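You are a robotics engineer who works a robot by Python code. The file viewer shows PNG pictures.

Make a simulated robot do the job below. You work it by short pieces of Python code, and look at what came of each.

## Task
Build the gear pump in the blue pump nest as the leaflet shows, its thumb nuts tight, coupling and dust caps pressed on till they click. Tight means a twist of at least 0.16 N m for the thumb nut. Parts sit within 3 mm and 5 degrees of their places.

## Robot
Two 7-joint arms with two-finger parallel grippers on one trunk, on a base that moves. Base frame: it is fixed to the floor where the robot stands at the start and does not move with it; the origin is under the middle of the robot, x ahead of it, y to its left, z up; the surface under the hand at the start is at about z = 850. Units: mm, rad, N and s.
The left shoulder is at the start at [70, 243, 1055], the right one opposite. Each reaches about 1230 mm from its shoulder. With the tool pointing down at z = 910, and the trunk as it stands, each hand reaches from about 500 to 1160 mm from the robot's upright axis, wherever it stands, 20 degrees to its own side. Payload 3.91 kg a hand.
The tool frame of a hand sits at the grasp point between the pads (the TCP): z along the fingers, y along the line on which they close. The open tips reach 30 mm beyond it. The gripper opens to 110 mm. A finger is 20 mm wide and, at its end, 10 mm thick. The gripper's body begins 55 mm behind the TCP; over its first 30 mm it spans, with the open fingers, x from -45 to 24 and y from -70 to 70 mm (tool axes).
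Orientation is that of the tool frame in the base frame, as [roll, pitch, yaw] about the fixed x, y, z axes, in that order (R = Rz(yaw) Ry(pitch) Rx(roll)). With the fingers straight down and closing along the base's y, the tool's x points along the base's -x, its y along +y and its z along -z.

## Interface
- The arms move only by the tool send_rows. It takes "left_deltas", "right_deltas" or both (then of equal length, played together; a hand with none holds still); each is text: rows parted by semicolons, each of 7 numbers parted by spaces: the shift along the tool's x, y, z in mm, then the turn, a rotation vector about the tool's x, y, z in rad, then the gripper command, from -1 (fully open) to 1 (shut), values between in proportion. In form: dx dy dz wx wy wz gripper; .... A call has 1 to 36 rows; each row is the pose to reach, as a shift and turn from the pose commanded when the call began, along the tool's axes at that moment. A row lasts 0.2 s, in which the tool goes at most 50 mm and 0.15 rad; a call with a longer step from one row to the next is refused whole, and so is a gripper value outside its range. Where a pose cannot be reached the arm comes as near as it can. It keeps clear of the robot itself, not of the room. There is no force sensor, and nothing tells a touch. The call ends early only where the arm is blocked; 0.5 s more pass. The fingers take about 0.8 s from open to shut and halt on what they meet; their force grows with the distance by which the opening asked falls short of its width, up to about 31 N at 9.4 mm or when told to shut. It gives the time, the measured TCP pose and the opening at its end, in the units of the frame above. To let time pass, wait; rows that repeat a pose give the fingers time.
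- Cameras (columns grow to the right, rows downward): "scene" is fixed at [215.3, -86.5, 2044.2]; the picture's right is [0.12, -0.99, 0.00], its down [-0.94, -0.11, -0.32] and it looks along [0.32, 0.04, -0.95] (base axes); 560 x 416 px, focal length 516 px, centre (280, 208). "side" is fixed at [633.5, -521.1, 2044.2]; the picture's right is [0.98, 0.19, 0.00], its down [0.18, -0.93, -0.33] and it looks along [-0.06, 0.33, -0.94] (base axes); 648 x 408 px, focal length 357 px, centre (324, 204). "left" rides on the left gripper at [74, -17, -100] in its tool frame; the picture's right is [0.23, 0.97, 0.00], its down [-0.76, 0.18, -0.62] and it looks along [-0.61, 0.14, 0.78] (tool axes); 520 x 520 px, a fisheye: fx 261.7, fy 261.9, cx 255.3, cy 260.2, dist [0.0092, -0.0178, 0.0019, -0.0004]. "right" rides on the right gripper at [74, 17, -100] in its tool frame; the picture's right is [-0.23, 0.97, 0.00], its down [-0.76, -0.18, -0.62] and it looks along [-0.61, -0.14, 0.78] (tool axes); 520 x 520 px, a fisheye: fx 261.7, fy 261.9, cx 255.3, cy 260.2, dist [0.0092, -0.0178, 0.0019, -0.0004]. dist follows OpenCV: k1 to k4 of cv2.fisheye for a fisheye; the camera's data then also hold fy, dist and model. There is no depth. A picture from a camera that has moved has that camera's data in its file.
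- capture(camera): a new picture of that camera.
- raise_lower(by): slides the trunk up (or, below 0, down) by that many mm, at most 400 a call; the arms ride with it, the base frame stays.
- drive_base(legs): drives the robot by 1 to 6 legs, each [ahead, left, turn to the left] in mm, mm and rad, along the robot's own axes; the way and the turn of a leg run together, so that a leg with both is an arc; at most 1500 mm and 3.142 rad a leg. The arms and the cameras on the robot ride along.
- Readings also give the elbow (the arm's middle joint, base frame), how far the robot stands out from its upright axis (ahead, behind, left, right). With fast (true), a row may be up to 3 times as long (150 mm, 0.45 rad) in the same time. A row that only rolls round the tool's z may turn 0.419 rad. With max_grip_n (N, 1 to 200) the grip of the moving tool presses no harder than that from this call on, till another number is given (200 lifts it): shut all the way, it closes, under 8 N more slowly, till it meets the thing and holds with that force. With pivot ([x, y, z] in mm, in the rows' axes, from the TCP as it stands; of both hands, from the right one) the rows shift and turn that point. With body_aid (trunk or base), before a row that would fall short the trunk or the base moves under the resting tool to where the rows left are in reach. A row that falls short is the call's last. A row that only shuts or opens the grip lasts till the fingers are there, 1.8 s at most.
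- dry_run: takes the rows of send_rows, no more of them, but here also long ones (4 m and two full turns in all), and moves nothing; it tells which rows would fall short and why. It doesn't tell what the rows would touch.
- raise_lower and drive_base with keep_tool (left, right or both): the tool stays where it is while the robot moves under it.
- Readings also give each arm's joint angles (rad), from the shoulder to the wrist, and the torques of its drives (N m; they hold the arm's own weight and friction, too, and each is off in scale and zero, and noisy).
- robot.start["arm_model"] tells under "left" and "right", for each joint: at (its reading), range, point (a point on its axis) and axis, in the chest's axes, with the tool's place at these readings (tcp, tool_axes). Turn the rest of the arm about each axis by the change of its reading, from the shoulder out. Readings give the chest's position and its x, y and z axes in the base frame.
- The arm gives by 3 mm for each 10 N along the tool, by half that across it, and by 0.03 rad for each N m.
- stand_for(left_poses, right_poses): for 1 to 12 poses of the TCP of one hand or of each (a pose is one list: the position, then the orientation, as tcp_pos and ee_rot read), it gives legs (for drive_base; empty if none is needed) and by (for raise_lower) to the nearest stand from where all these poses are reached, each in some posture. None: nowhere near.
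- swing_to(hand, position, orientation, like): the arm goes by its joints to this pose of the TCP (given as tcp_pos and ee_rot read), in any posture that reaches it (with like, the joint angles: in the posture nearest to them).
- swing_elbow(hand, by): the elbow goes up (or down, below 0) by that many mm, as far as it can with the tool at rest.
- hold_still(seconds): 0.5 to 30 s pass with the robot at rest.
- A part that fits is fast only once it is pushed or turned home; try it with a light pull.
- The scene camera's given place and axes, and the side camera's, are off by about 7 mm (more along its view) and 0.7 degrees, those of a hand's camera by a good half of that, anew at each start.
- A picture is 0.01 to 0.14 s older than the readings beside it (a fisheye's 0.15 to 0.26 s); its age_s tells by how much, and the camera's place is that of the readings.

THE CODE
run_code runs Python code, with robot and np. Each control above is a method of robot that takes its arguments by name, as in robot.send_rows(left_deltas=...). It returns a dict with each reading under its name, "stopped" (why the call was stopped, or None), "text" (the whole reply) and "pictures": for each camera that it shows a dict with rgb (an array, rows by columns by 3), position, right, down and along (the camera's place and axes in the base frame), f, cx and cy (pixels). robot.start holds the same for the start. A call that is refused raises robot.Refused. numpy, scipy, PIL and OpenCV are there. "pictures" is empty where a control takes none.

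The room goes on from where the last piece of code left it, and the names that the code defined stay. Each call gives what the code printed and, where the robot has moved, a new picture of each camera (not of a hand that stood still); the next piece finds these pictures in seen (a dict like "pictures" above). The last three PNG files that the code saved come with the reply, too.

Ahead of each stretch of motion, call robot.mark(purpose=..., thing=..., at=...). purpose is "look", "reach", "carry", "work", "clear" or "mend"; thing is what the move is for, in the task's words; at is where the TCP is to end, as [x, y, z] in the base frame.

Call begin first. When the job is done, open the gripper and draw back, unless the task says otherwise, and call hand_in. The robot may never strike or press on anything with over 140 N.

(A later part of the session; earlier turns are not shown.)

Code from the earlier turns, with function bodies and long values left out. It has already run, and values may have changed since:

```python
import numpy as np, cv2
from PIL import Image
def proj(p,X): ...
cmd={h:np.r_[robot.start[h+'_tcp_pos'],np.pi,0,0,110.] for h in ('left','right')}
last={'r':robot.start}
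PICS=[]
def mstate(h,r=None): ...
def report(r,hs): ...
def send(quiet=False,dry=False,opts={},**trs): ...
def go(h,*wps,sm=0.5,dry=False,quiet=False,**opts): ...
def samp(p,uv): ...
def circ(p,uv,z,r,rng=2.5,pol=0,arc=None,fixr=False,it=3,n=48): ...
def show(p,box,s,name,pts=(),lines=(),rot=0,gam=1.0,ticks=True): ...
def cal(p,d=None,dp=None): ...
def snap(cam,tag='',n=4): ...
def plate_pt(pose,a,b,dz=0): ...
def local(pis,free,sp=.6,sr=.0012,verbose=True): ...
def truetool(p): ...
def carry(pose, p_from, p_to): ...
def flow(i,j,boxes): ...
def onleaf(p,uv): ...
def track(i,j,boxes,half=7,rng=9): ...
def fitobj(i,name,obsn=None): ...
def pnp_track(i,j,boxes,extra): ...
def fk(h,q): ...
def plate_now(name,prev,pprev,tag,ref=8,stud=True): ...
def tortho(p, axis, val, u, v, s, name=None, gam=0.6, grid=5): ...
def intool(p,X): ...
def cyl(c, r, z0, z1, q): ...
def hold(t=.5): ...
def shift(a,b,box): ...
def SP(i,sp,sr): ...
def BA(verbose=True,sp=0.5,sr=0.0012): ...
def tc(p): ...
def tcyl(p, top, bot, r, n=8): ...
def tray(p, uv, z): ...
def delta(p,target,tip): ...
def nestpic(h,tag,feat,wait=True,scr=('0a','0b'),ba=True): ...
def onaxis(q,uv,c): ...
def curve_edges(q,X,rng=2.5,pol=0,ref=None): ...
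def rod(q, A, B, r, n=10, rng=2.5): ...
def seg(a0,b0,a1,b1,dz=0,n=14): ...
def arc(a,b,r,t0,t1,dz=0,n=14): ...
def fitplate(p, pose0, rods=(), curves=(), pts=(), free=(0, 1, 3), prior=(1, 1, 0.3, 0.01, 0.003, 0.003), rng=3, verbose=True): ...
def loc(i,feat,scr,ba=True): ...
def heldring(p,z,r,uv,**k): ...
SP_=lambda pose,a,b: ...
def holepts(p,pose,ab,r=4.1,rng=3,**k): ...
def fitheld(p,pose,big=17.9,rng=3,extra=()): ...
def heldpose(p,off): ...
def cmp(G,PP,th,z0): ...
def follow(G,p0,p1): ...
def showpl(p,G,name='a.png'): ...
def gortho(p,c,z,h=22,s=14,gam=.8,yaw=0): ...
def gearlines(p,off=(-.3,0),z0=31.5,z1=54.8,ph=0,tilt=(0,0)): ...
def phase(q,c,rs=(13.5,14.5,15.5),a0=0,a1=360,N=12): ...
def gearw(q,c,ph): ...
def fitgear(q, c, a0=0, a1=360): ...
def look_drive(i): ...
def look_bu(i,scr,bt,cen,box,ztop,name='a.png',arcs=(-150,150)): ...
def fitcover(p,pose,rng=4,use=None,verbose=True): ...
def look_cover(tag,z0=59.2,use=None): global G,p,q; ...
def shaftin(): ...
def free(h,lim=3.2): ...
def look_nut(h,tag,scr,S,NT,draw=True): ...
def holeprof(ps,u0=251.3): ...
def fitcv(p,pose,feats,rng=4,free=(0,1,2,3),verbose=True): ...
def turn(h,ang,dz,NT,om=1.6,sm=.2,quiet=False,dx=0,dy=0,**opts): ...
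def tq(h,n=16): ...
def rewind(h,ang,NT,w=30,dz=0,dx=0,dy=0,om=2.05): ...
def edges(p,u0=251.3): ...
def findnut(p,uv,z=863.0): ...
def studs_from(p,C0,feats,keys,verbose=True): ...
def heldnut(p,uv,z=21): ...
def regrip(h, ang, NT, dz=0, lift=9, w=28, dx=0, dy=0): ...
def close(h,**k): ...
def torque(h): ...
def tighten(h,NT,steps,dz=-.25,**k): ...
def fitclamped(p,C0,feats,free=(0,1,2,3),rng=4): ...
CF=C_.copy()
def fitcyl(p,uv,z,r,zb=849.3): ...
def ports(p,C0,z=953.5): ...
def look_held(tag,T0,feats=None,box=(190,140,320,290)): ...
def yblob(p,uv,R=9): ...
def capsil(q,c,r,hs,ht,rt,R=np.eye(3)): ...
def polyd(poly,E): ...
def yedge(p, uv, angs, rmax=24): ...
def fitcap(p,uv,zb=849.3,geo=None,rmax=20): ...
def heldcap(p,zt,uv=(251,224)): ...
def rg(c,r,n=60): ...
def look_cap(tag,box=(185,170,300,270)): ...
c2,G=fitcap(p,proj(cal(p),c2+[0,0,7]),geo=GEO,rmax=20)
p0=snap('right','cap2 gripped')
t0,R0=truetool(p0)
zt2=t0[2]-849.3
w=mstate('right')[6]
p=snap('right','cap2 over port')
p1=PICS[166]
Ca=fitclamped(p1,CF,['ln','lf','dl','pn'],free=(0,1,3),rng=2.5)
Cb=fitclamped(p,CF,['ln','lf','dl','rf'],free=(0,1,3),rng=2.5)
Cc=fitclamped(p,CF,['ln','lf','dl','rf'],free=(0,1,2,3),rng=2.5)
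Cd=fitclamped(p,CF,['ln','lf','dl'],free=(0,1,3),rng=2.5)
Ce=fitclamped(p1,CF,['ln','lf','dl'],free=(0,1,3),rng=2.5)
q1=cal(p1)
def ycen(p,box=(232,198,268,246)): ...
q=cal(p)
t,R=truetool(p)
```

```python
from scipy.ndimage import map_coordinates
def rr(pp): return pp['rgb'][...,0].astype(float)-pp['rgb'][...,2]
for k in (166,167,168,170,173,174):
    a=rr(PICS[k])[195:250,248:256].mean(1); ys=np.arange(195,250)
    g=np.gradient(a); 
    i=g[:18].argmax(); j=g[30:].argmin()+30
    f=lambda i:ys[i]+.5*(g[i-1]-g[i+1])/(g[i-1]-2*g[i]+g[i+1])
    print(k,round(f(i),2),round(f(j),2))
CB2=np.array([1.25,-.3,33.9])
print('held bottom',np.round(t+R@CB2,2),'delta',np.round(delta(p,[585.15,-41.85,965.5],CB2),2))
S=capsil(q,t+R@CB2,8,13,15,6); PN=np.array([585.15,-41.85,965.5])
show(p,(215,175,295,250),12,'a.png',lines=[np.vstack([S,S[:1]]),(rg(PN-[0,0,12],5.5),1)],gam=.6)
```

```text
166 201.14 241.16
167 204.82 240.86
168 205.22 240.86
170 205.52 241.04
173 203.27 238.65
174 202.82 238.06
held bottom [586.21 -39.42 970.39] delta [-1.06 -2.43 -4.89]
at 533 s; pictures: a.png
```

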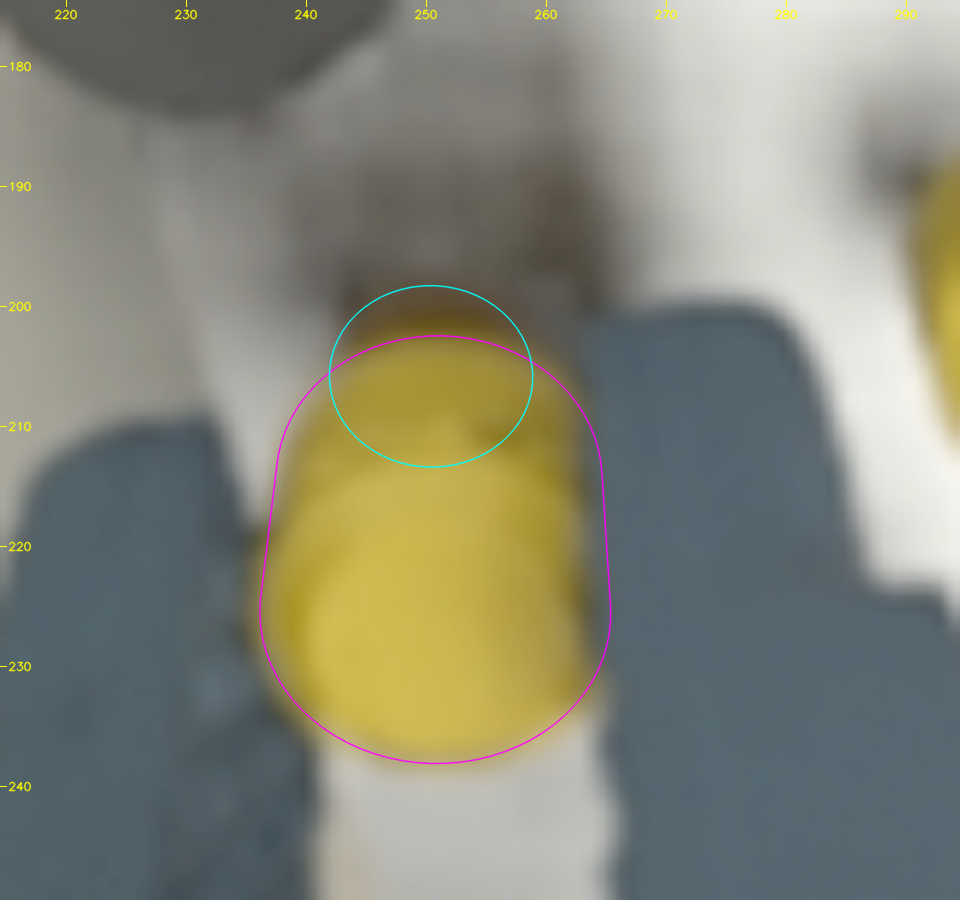

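```python
CB=CB2
go('right',dict(dx=-.9,dy=-2.2,dz=-2,v=10),dict(dz=-6.5,v=10),sm=.3,quiet=True)
p=look_cap('cap2 on',box=(215,170,330,270))
```

```text
right t=535.2 meas [584.7 -42.9 996.1] [ 1.66    0.0031 -0.0013] w 15.9 | m-c [-1.9  0.8  2.6] [-0.      0.0011 -0.0013]
   q [1.918, 0.651, -1.653, 2.155, -1.279, 1.522, -0.173] tau [34.75, -2.54, 14.76, -4.71, 0.03, 0.37, 0.54]
pic 175 right cap2 on
true-cmd [-1.61  0.42  3.35] [ 0.0001  0.0003 -0.0011]
held bottom [584.61 -41.99 962.95]
at 535 s; pictures: scene, right, side, a.png
```

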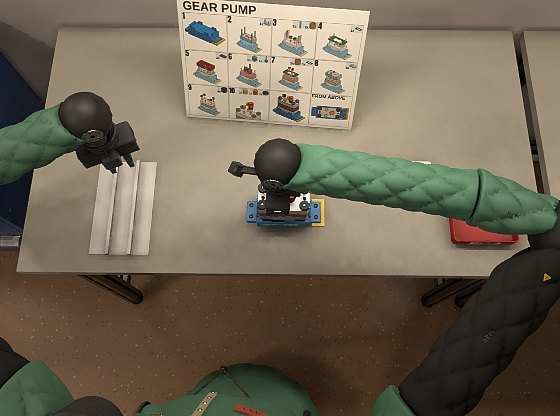

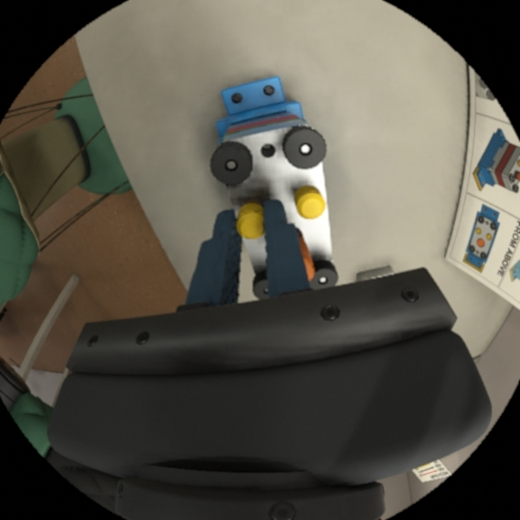

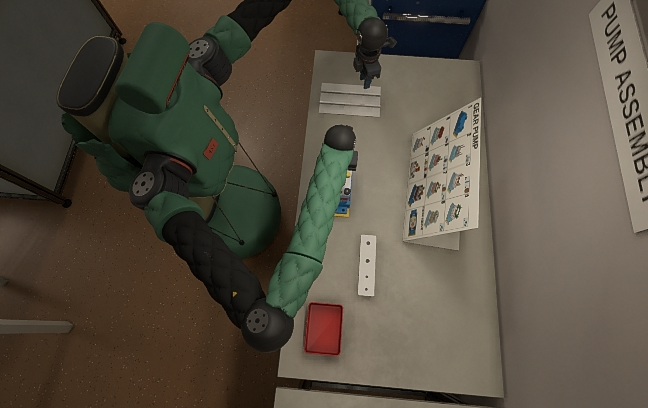

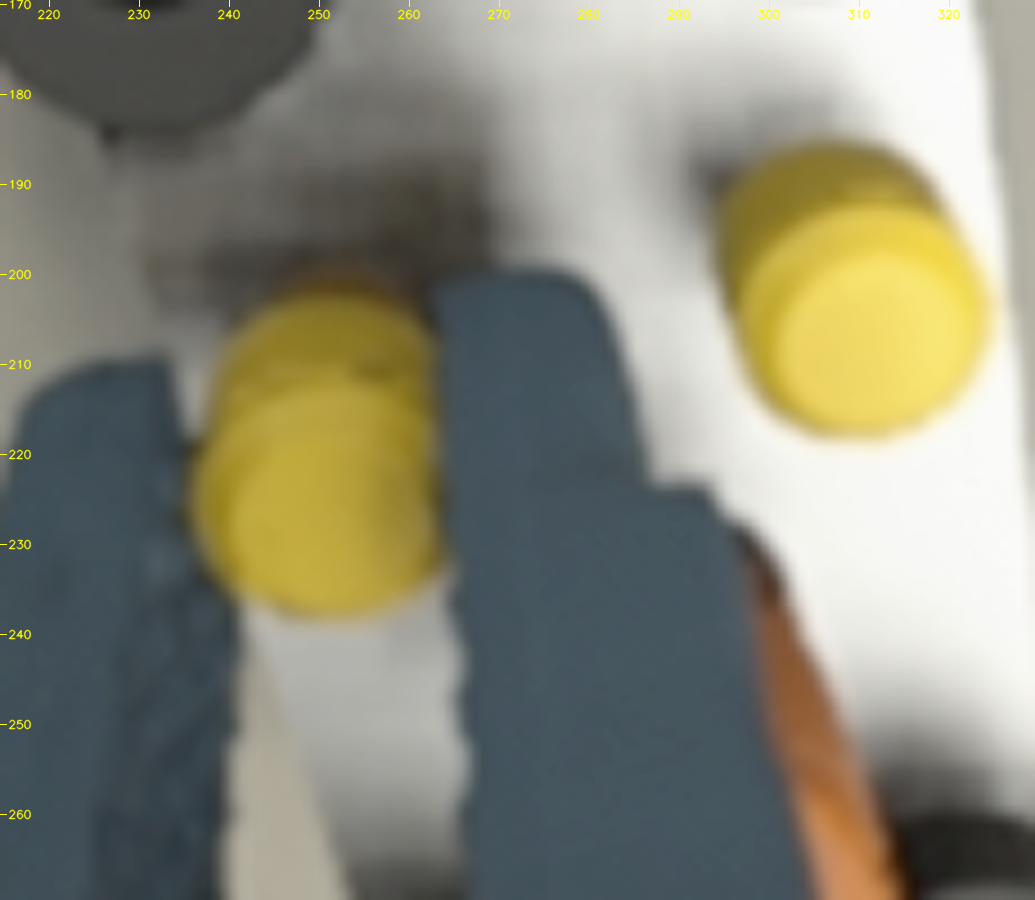

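```python
robot.mark(purpose='work',thing='second dust cap: press on till it clicks',at=[585,-43,988])
go('right',dict(dx=.6,dy=.35,dz=-4,v=12),dict(dz=-12.7,v=12),sm=.3,quiet=True)
p=look_cap('cap2 press',box=(215,170,340,270))
```

```text
right t=537.7 meas [584.9 -43.1 987.5] [ 1.659   0.0041 -0.0012] w 15.9 | m-c [-2.3   0.25 10.7 ] [-0.001   0.0021 -0.0012]
   q [1.909, 0.649, -1.669, 2.155, -1.293, 1.508, -0.175] tau [23.58, -3.3, 2.95, -3.7, -0.76, 0.06, 0.41]
pic 176 right cap2 press
true-cmd [-1.92  0.31 11.34] [ 0.001   0.0034 -0.0013]
held bottom [584.91 -41.64 954.25]
at 538 s; pictures: scene, right, side, a.png
```

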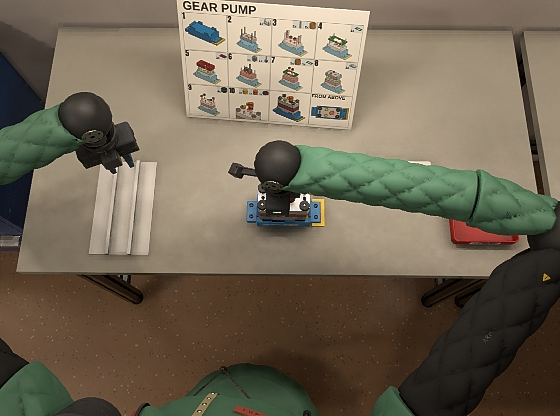

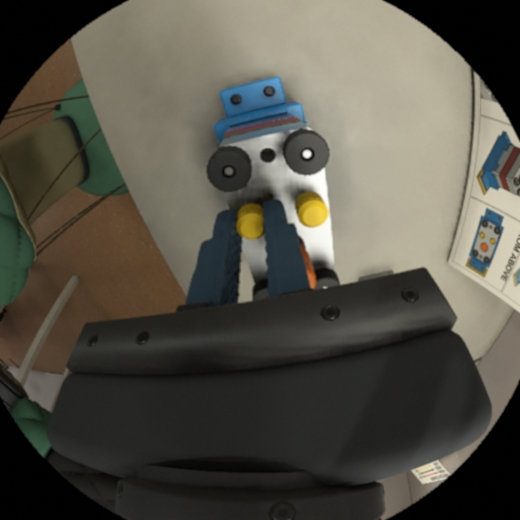

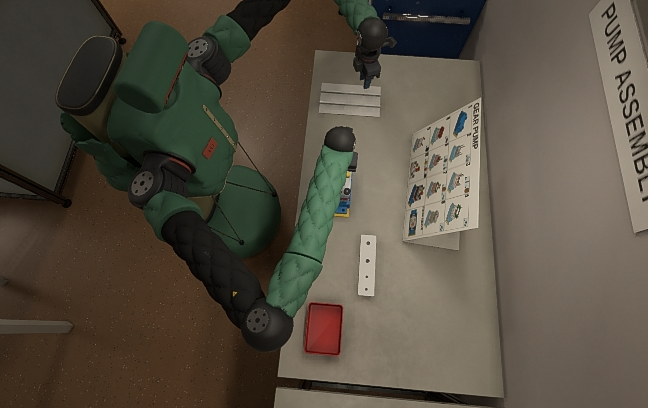

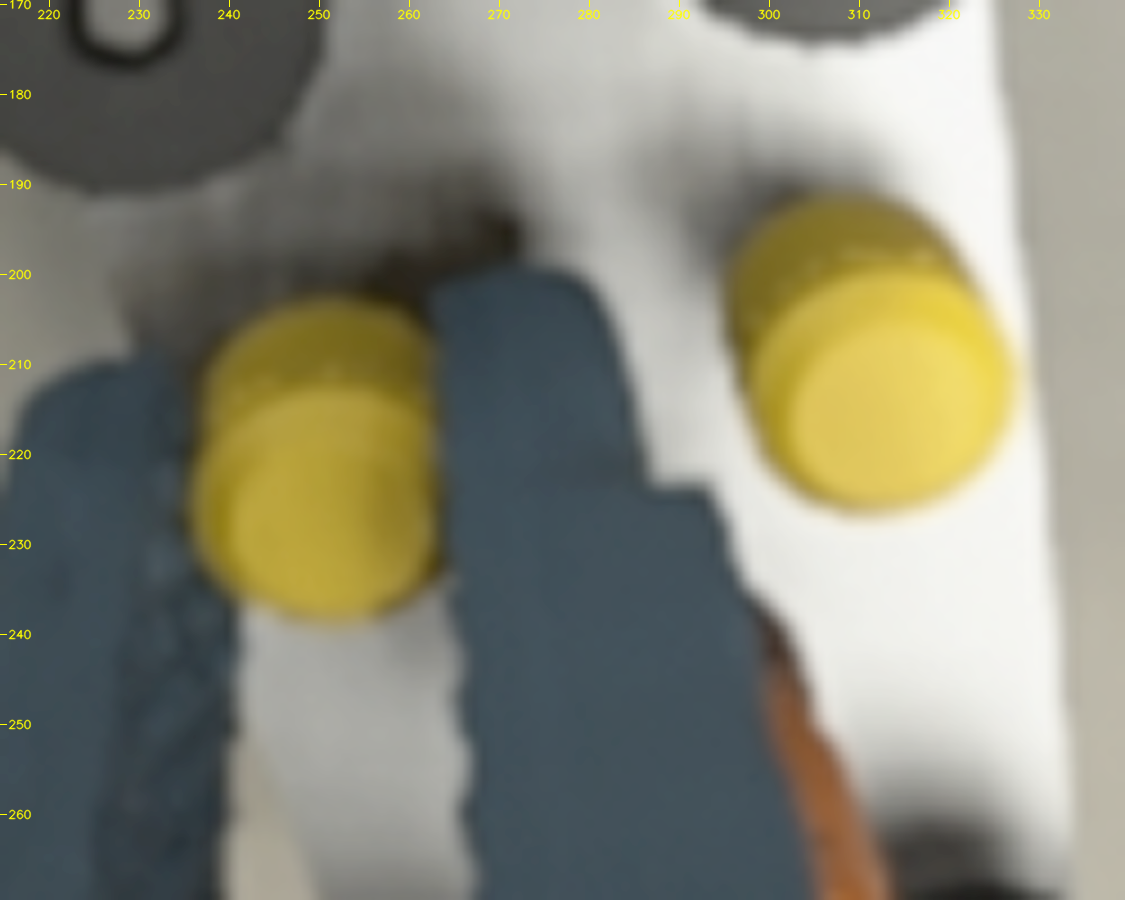

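```python
robot.mark(purpose='work',thing='second dust cap: light pull to check it holds',at=[585,-43,988])
go('right',dict(z=987.3,v=18),sm=.3,quiet=True)
p=look_cap('cap2 pull',box=(215,170,340,270))
```

```text
right t=539.3 meas [585.1 -43.3 987.5] [1.66   0.0047 0.003 ] w 15.9 | m-c [-2.1   0.05  0.2 ] [0.     0.0027 0.003 ]
   q [1.909, 0.651, -1.665, 2.159, -1.292, 1.51, -0.173] tau [37.48, -0.98, 15.43, -6.68, -0.64, 0.83, 0.57]
pic 177 right cap2 pull
true-cmd [-1.84  0.32  0.85] [0.     0.0017 0.0018]
held bottom [584.89 -41.68 954.26]
at 539 s; pictures: scene, side, a.png
```

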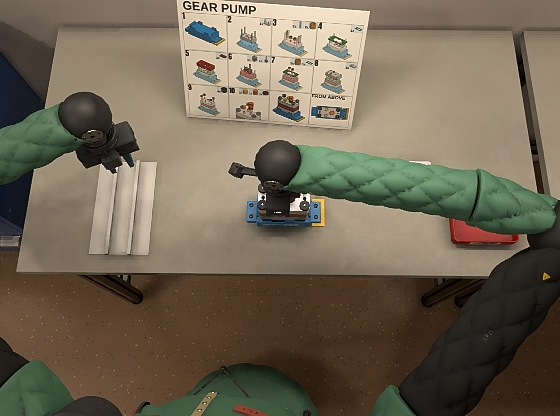

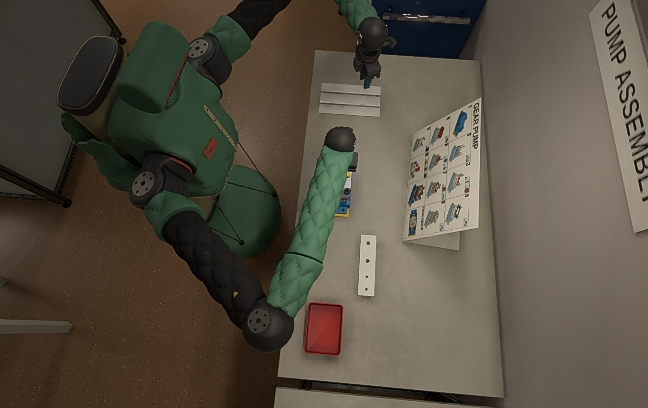

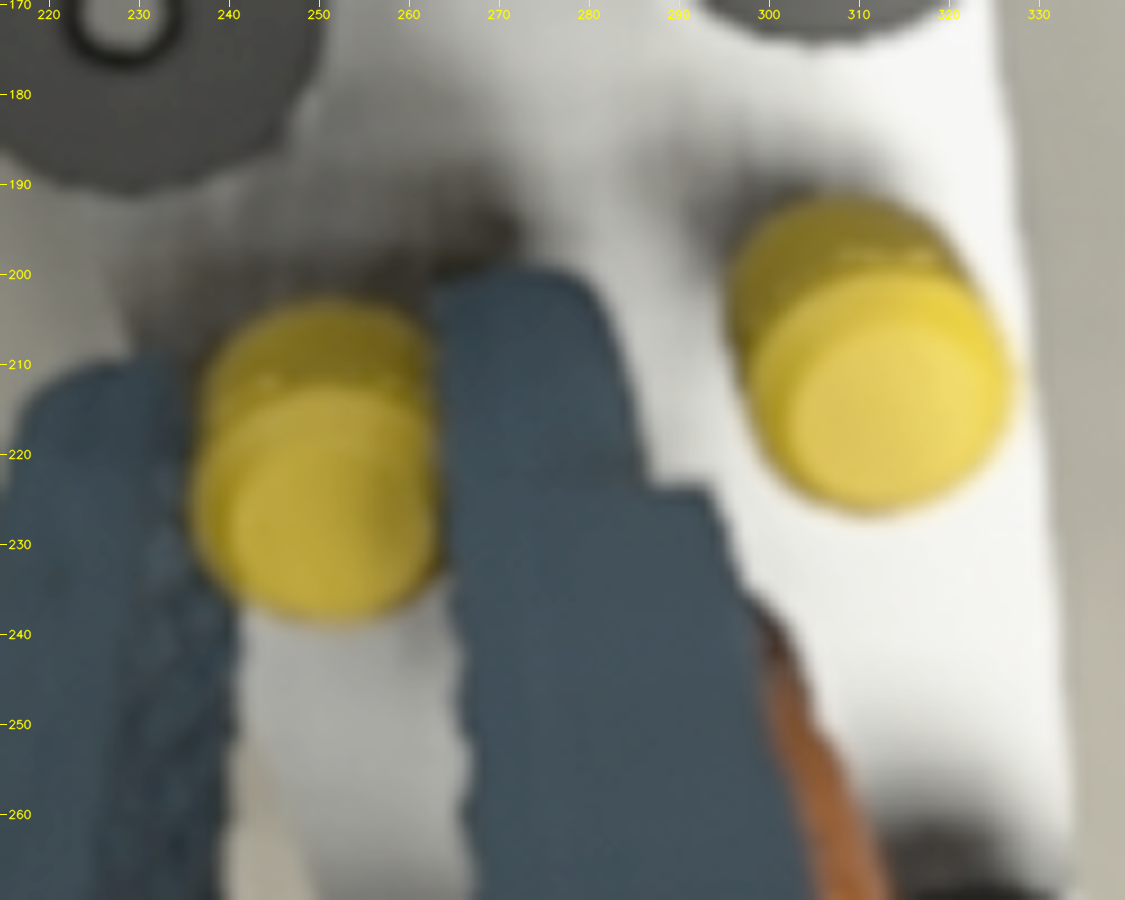

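```python
robot.mark(purpose='clear',thing='second dust cap',at=[595,-43,1075])
r=cmd['right'].copy(); r[6]=23; send(right=np.array([r]),quiet=True)
go('right',dict(z=1030,v=100),dict(x=597,z=1075,w=90,v=110))
hold(); pf=snap('right','final'); loc(len(PICS)-1,{},['0a','0b'],ba=False); show(pf,(190,100,330,260),7,'a.png',gam=.8)
show(pf,(380,90,520,330),5,'b.png',gam=1)
```

```text
right t=542.4 meas [ 594.6  -43.5 1076.8] [1.659  0.0025 0.0058] w 89.9 | m-c [-2.4  -0.15  1.8 ] [-0.001   0.0005  0.0058]
   q [1.993, 0.639, -1.59, 2.075, -1.166, 1.607, -0.218] tau [35.39, -3.54, 14.94, -8.26, -0.44, 0.02, 0.52]
pic 178 right final
true-cmd [-1.69  0.21  2.22] [ 0.0004 -0.0011  0.005 ]
at 543 s; pictures: scene, right, side, a.png, b.png
```

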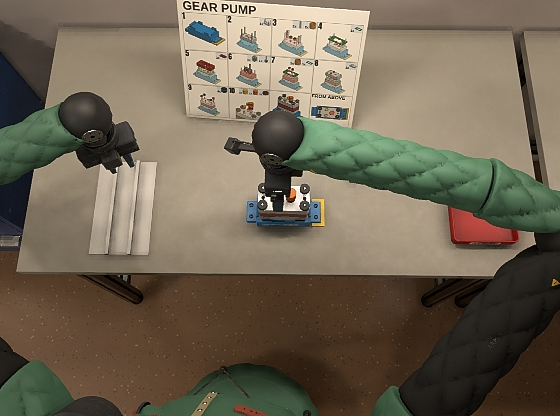

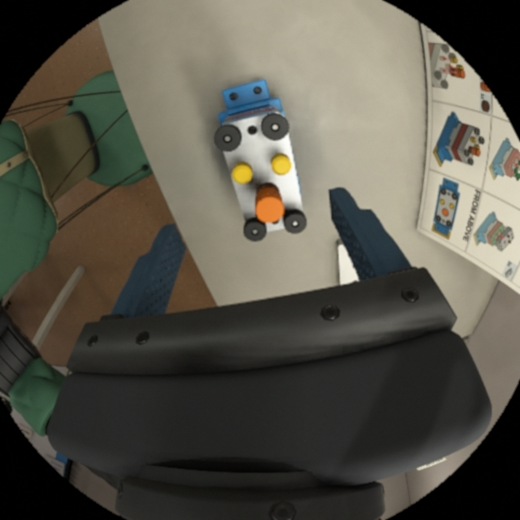

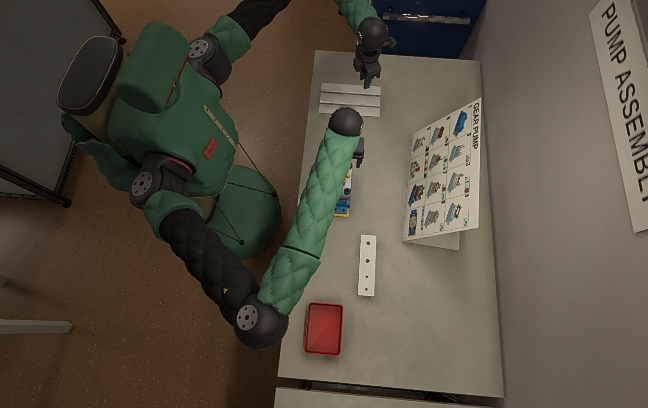

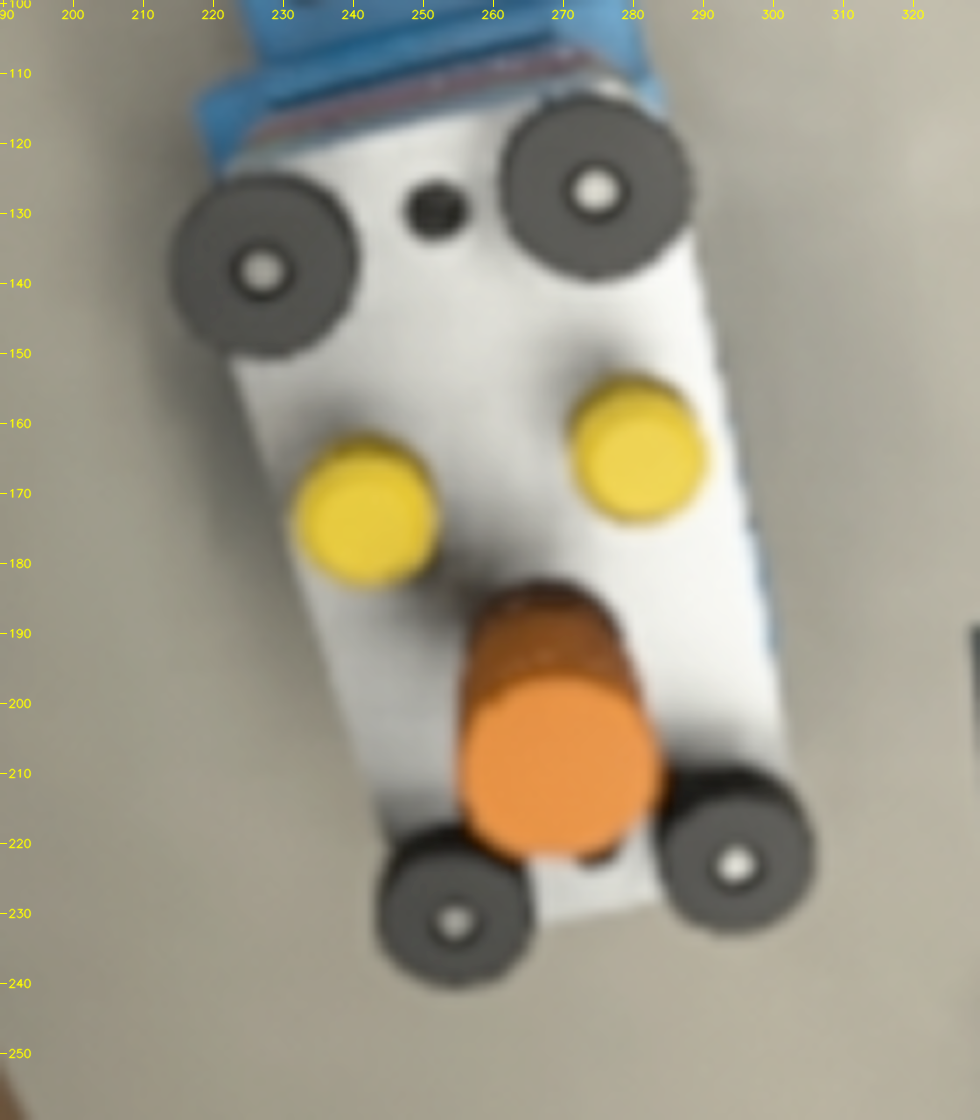

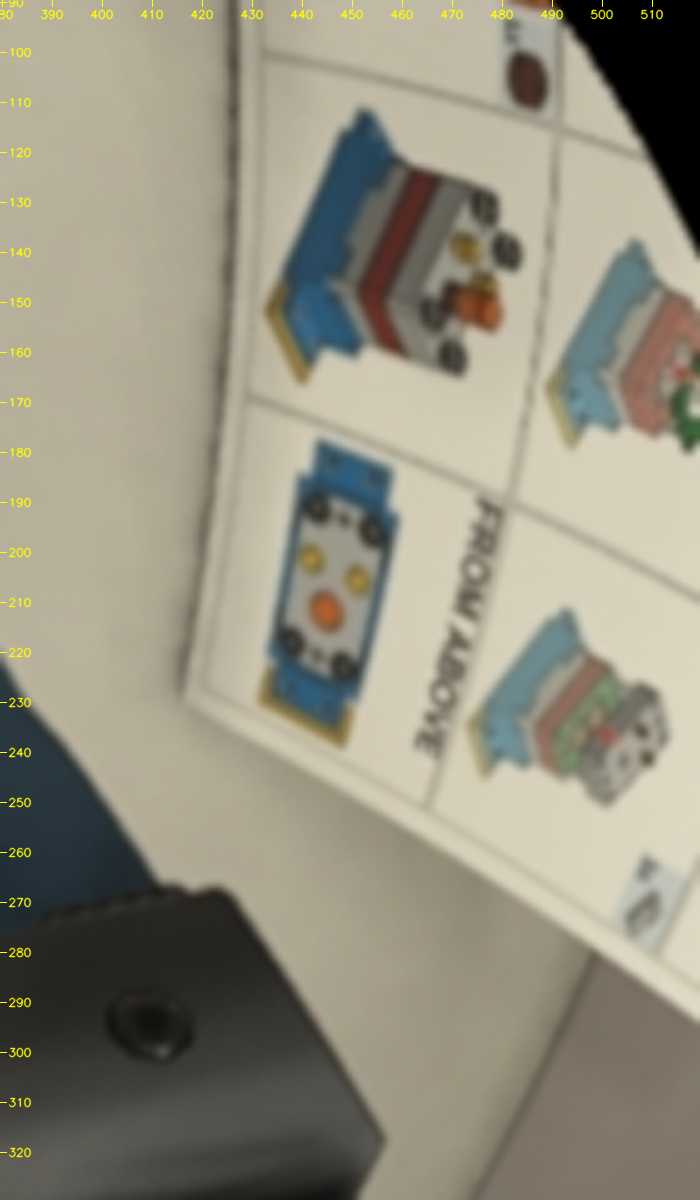

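```python
Cz=fitclamped(pf,CF,['ln','lf','rn','rf','dl'],free=(0,1,2,3),rng=2.5); print('cover before',np.round(CF,3))
q=cal(pf); c=circ(q,np.array([269.3,208.8]),988,12,rng=2); print('coupling top at z=988',np.round(c['c'],2),round(c['r'],2))
for uv in ((241.8,173.2),(280.7,164.4)):
    c=circ(q,np.array(uv),967.3,8,rng=1.5); print('cap',np.round(c['c'],2),round(c['r'],2))
robot.mark(purpose='clear',thing='gear pump: hand clear',at=[620,-300,1080])
go('right',dict(x=620,y=-300,z=1080,w=110))
hold()
ps=snap('scene','end'); pd_=snap('side','end')
show(ps,(235,165,335,240),10,'a.png'); show(pd_,(305,145,380,230),10,'b.png',gam=.8)
report(last['r'],['left','right'])
```

```text
pose [603.449 -53.474 953.388   0.097   0.      0.   ] +- [0.069 0.151 0.323 0.001] [[0.11, -0.18], [-0.14, -0.08], [0.0, 0.06], [-0.0, 0.0], [0.01, 0.34]]
cover before [603.409 -53.417 953.448   0.092   0.      0.   ]
coupling top at z=988 [604.61 -68.82 988.  ] 12.11
cap [585.36 -41.72 967.3 ] 8.4
cap [618.95 -38.52 967.3 ] 8.39
right t=545.5 meas [ 619.6 -298.1 1082.9] [ 1.661  -0.0011  0.0015] w 109.2 | m-c [-0.4  1.9  2.9] [ 0.001  -0.0031  0.0015]
   q [2.004, 1.077, -1.611, 2.086, -1.225, 1.761, -0.623] tau [27.87, -10.24, 15.4, -6.51, -0.41, -0.13, 0.52]
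pic 179 scene end
pic 180 side end
left t=546.0 meas [ 618.2  298.8 1032.3] [ 0.499   0.001  -0.0006] w 28.6 | m-c [-1.8 -1.2  2.3] [-0.001   0.001  -0.0006]
   q [1.808, 1.1, -1.475, 2.131, 1.822, -1.768, -1.581] tau [22.13, -7.1, 18.72, -3.84, 0.02, -0.08, 0.24]
right t=546.0 meas [ 619.6 -297.9 1082.8] [ 1.661  -0.0011  0.0015] w 109.2 | m-c [-0.4  2.1  2.8] [ 0.001  -0.0031  0.0015]
   q [2.004, 1.077, -1.611, 2.086, -1.225, 1.761, -0.623] tau [28.53, -10.48, 15.87, -6.65, -0.48, -0.01, 0.52]
at 546 s; pictures: scene, right, side, a.png, b.png
```

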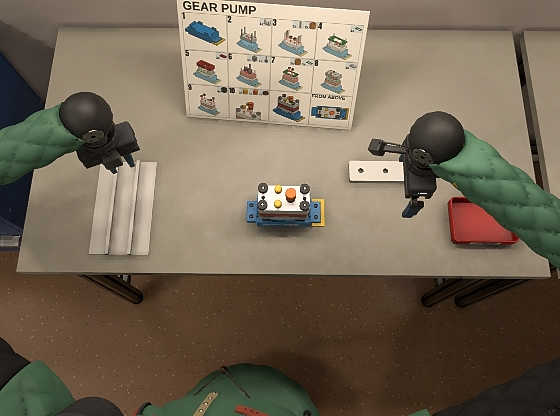

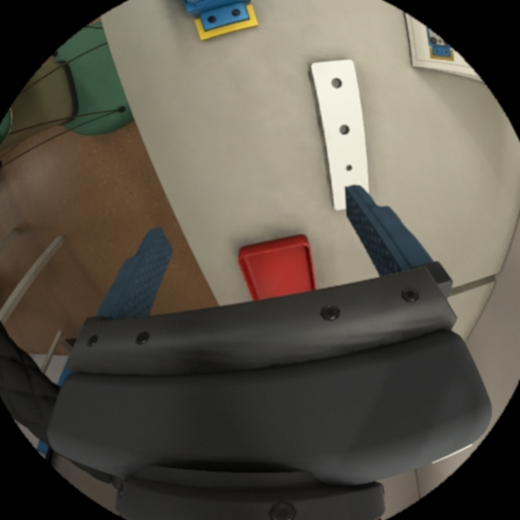

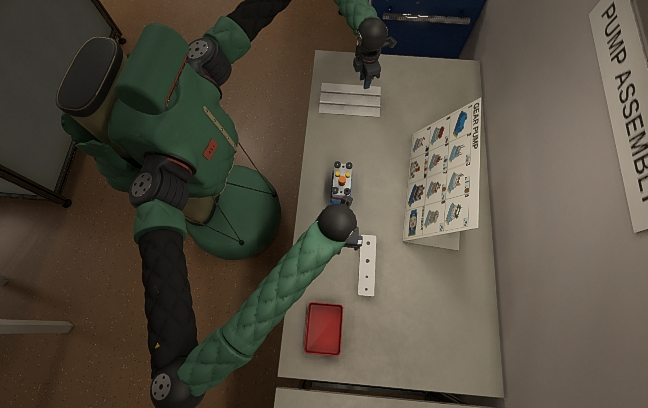

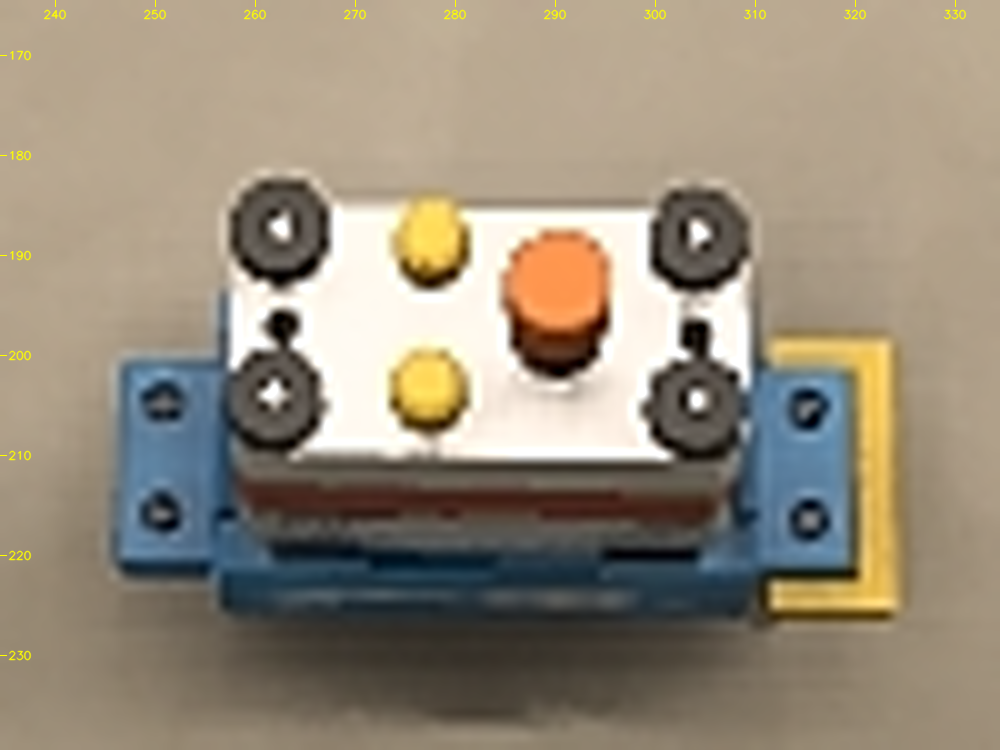

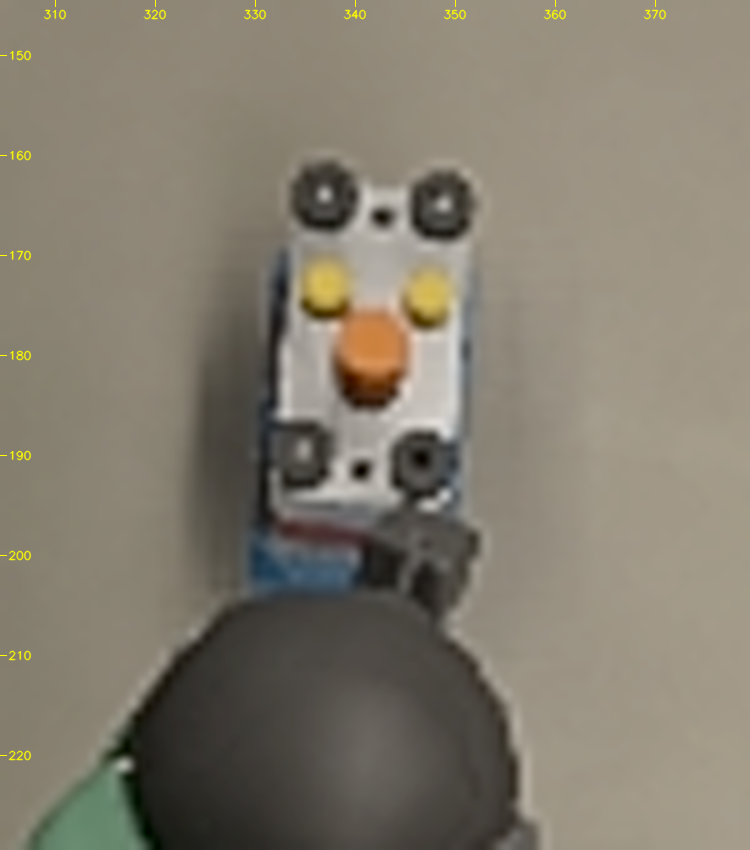

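```python
s0=robot.start['pictures']['scene']['rgb']; d0=robot.start['pictures']['side']['rgb']
Image.fromarray(cv2.resize(np.vstack([s0[:290],ps['rgb'][:290]]),None,fx=2,fy=2,interpolation=cv2.INTER_CUBIC)).save('a.png')
Image.fromarray(cv2.resize(np.hstack([d0[:,260:520],pd_['rgb'][:,260:520]]),None,fx=2.4,fy=2.4,interpolation=cv2.INTER_CUBIC)).save('b.png')
```

```text
at 546 s; pictures: a.png, b.png
```

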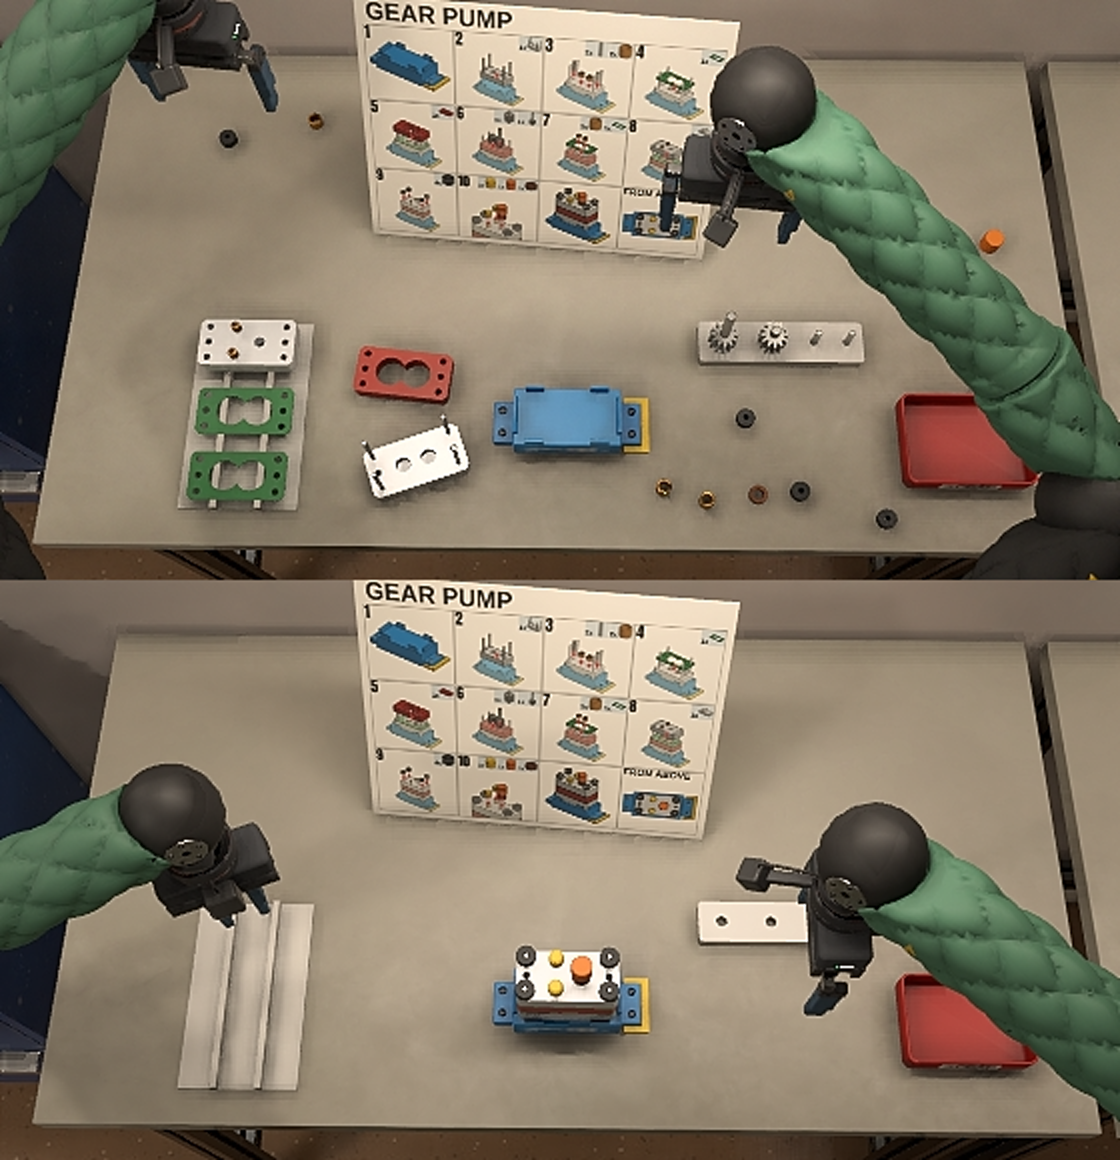

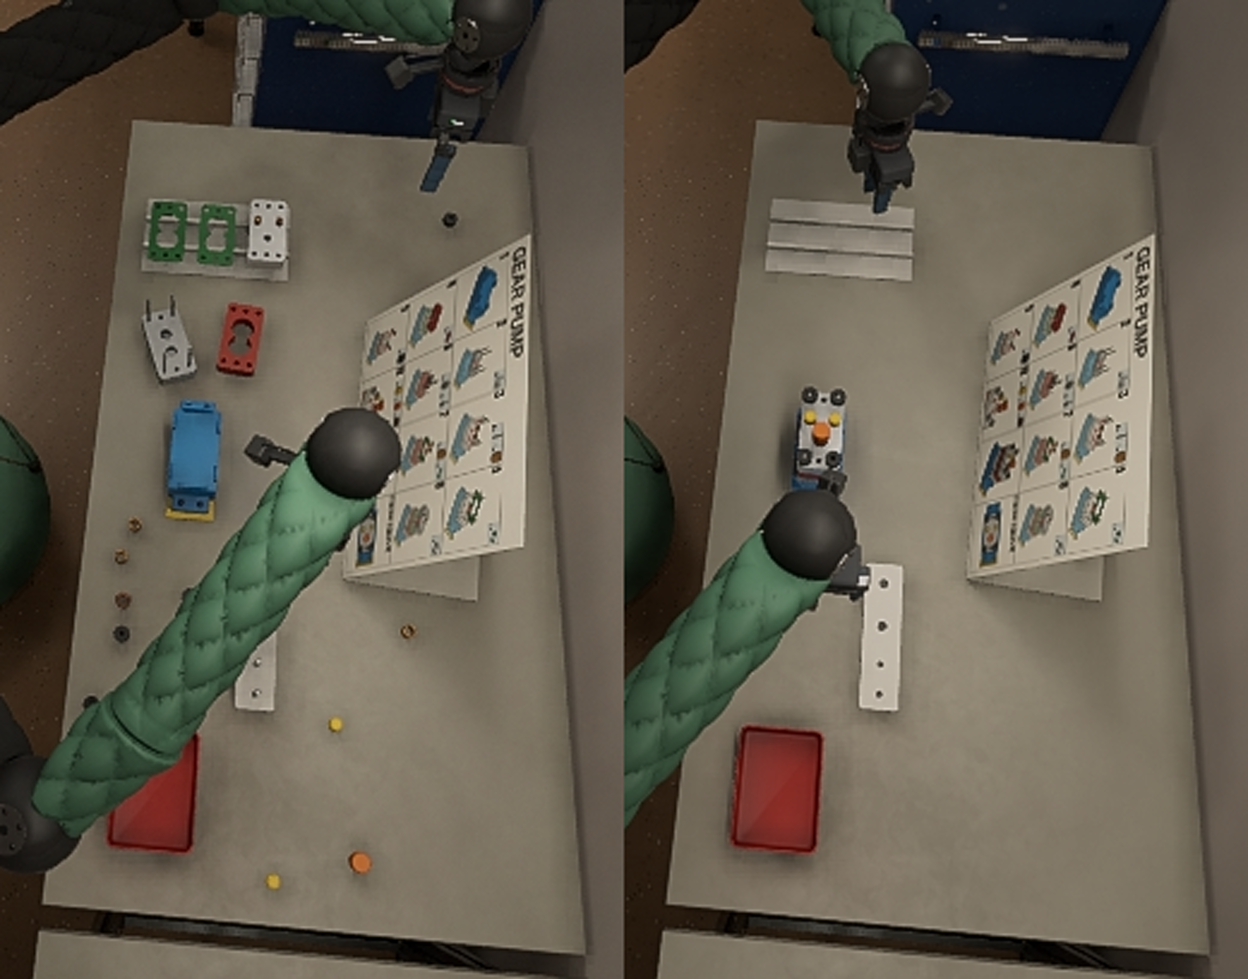

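Request:
hand_in()

```text
Handed in.
```

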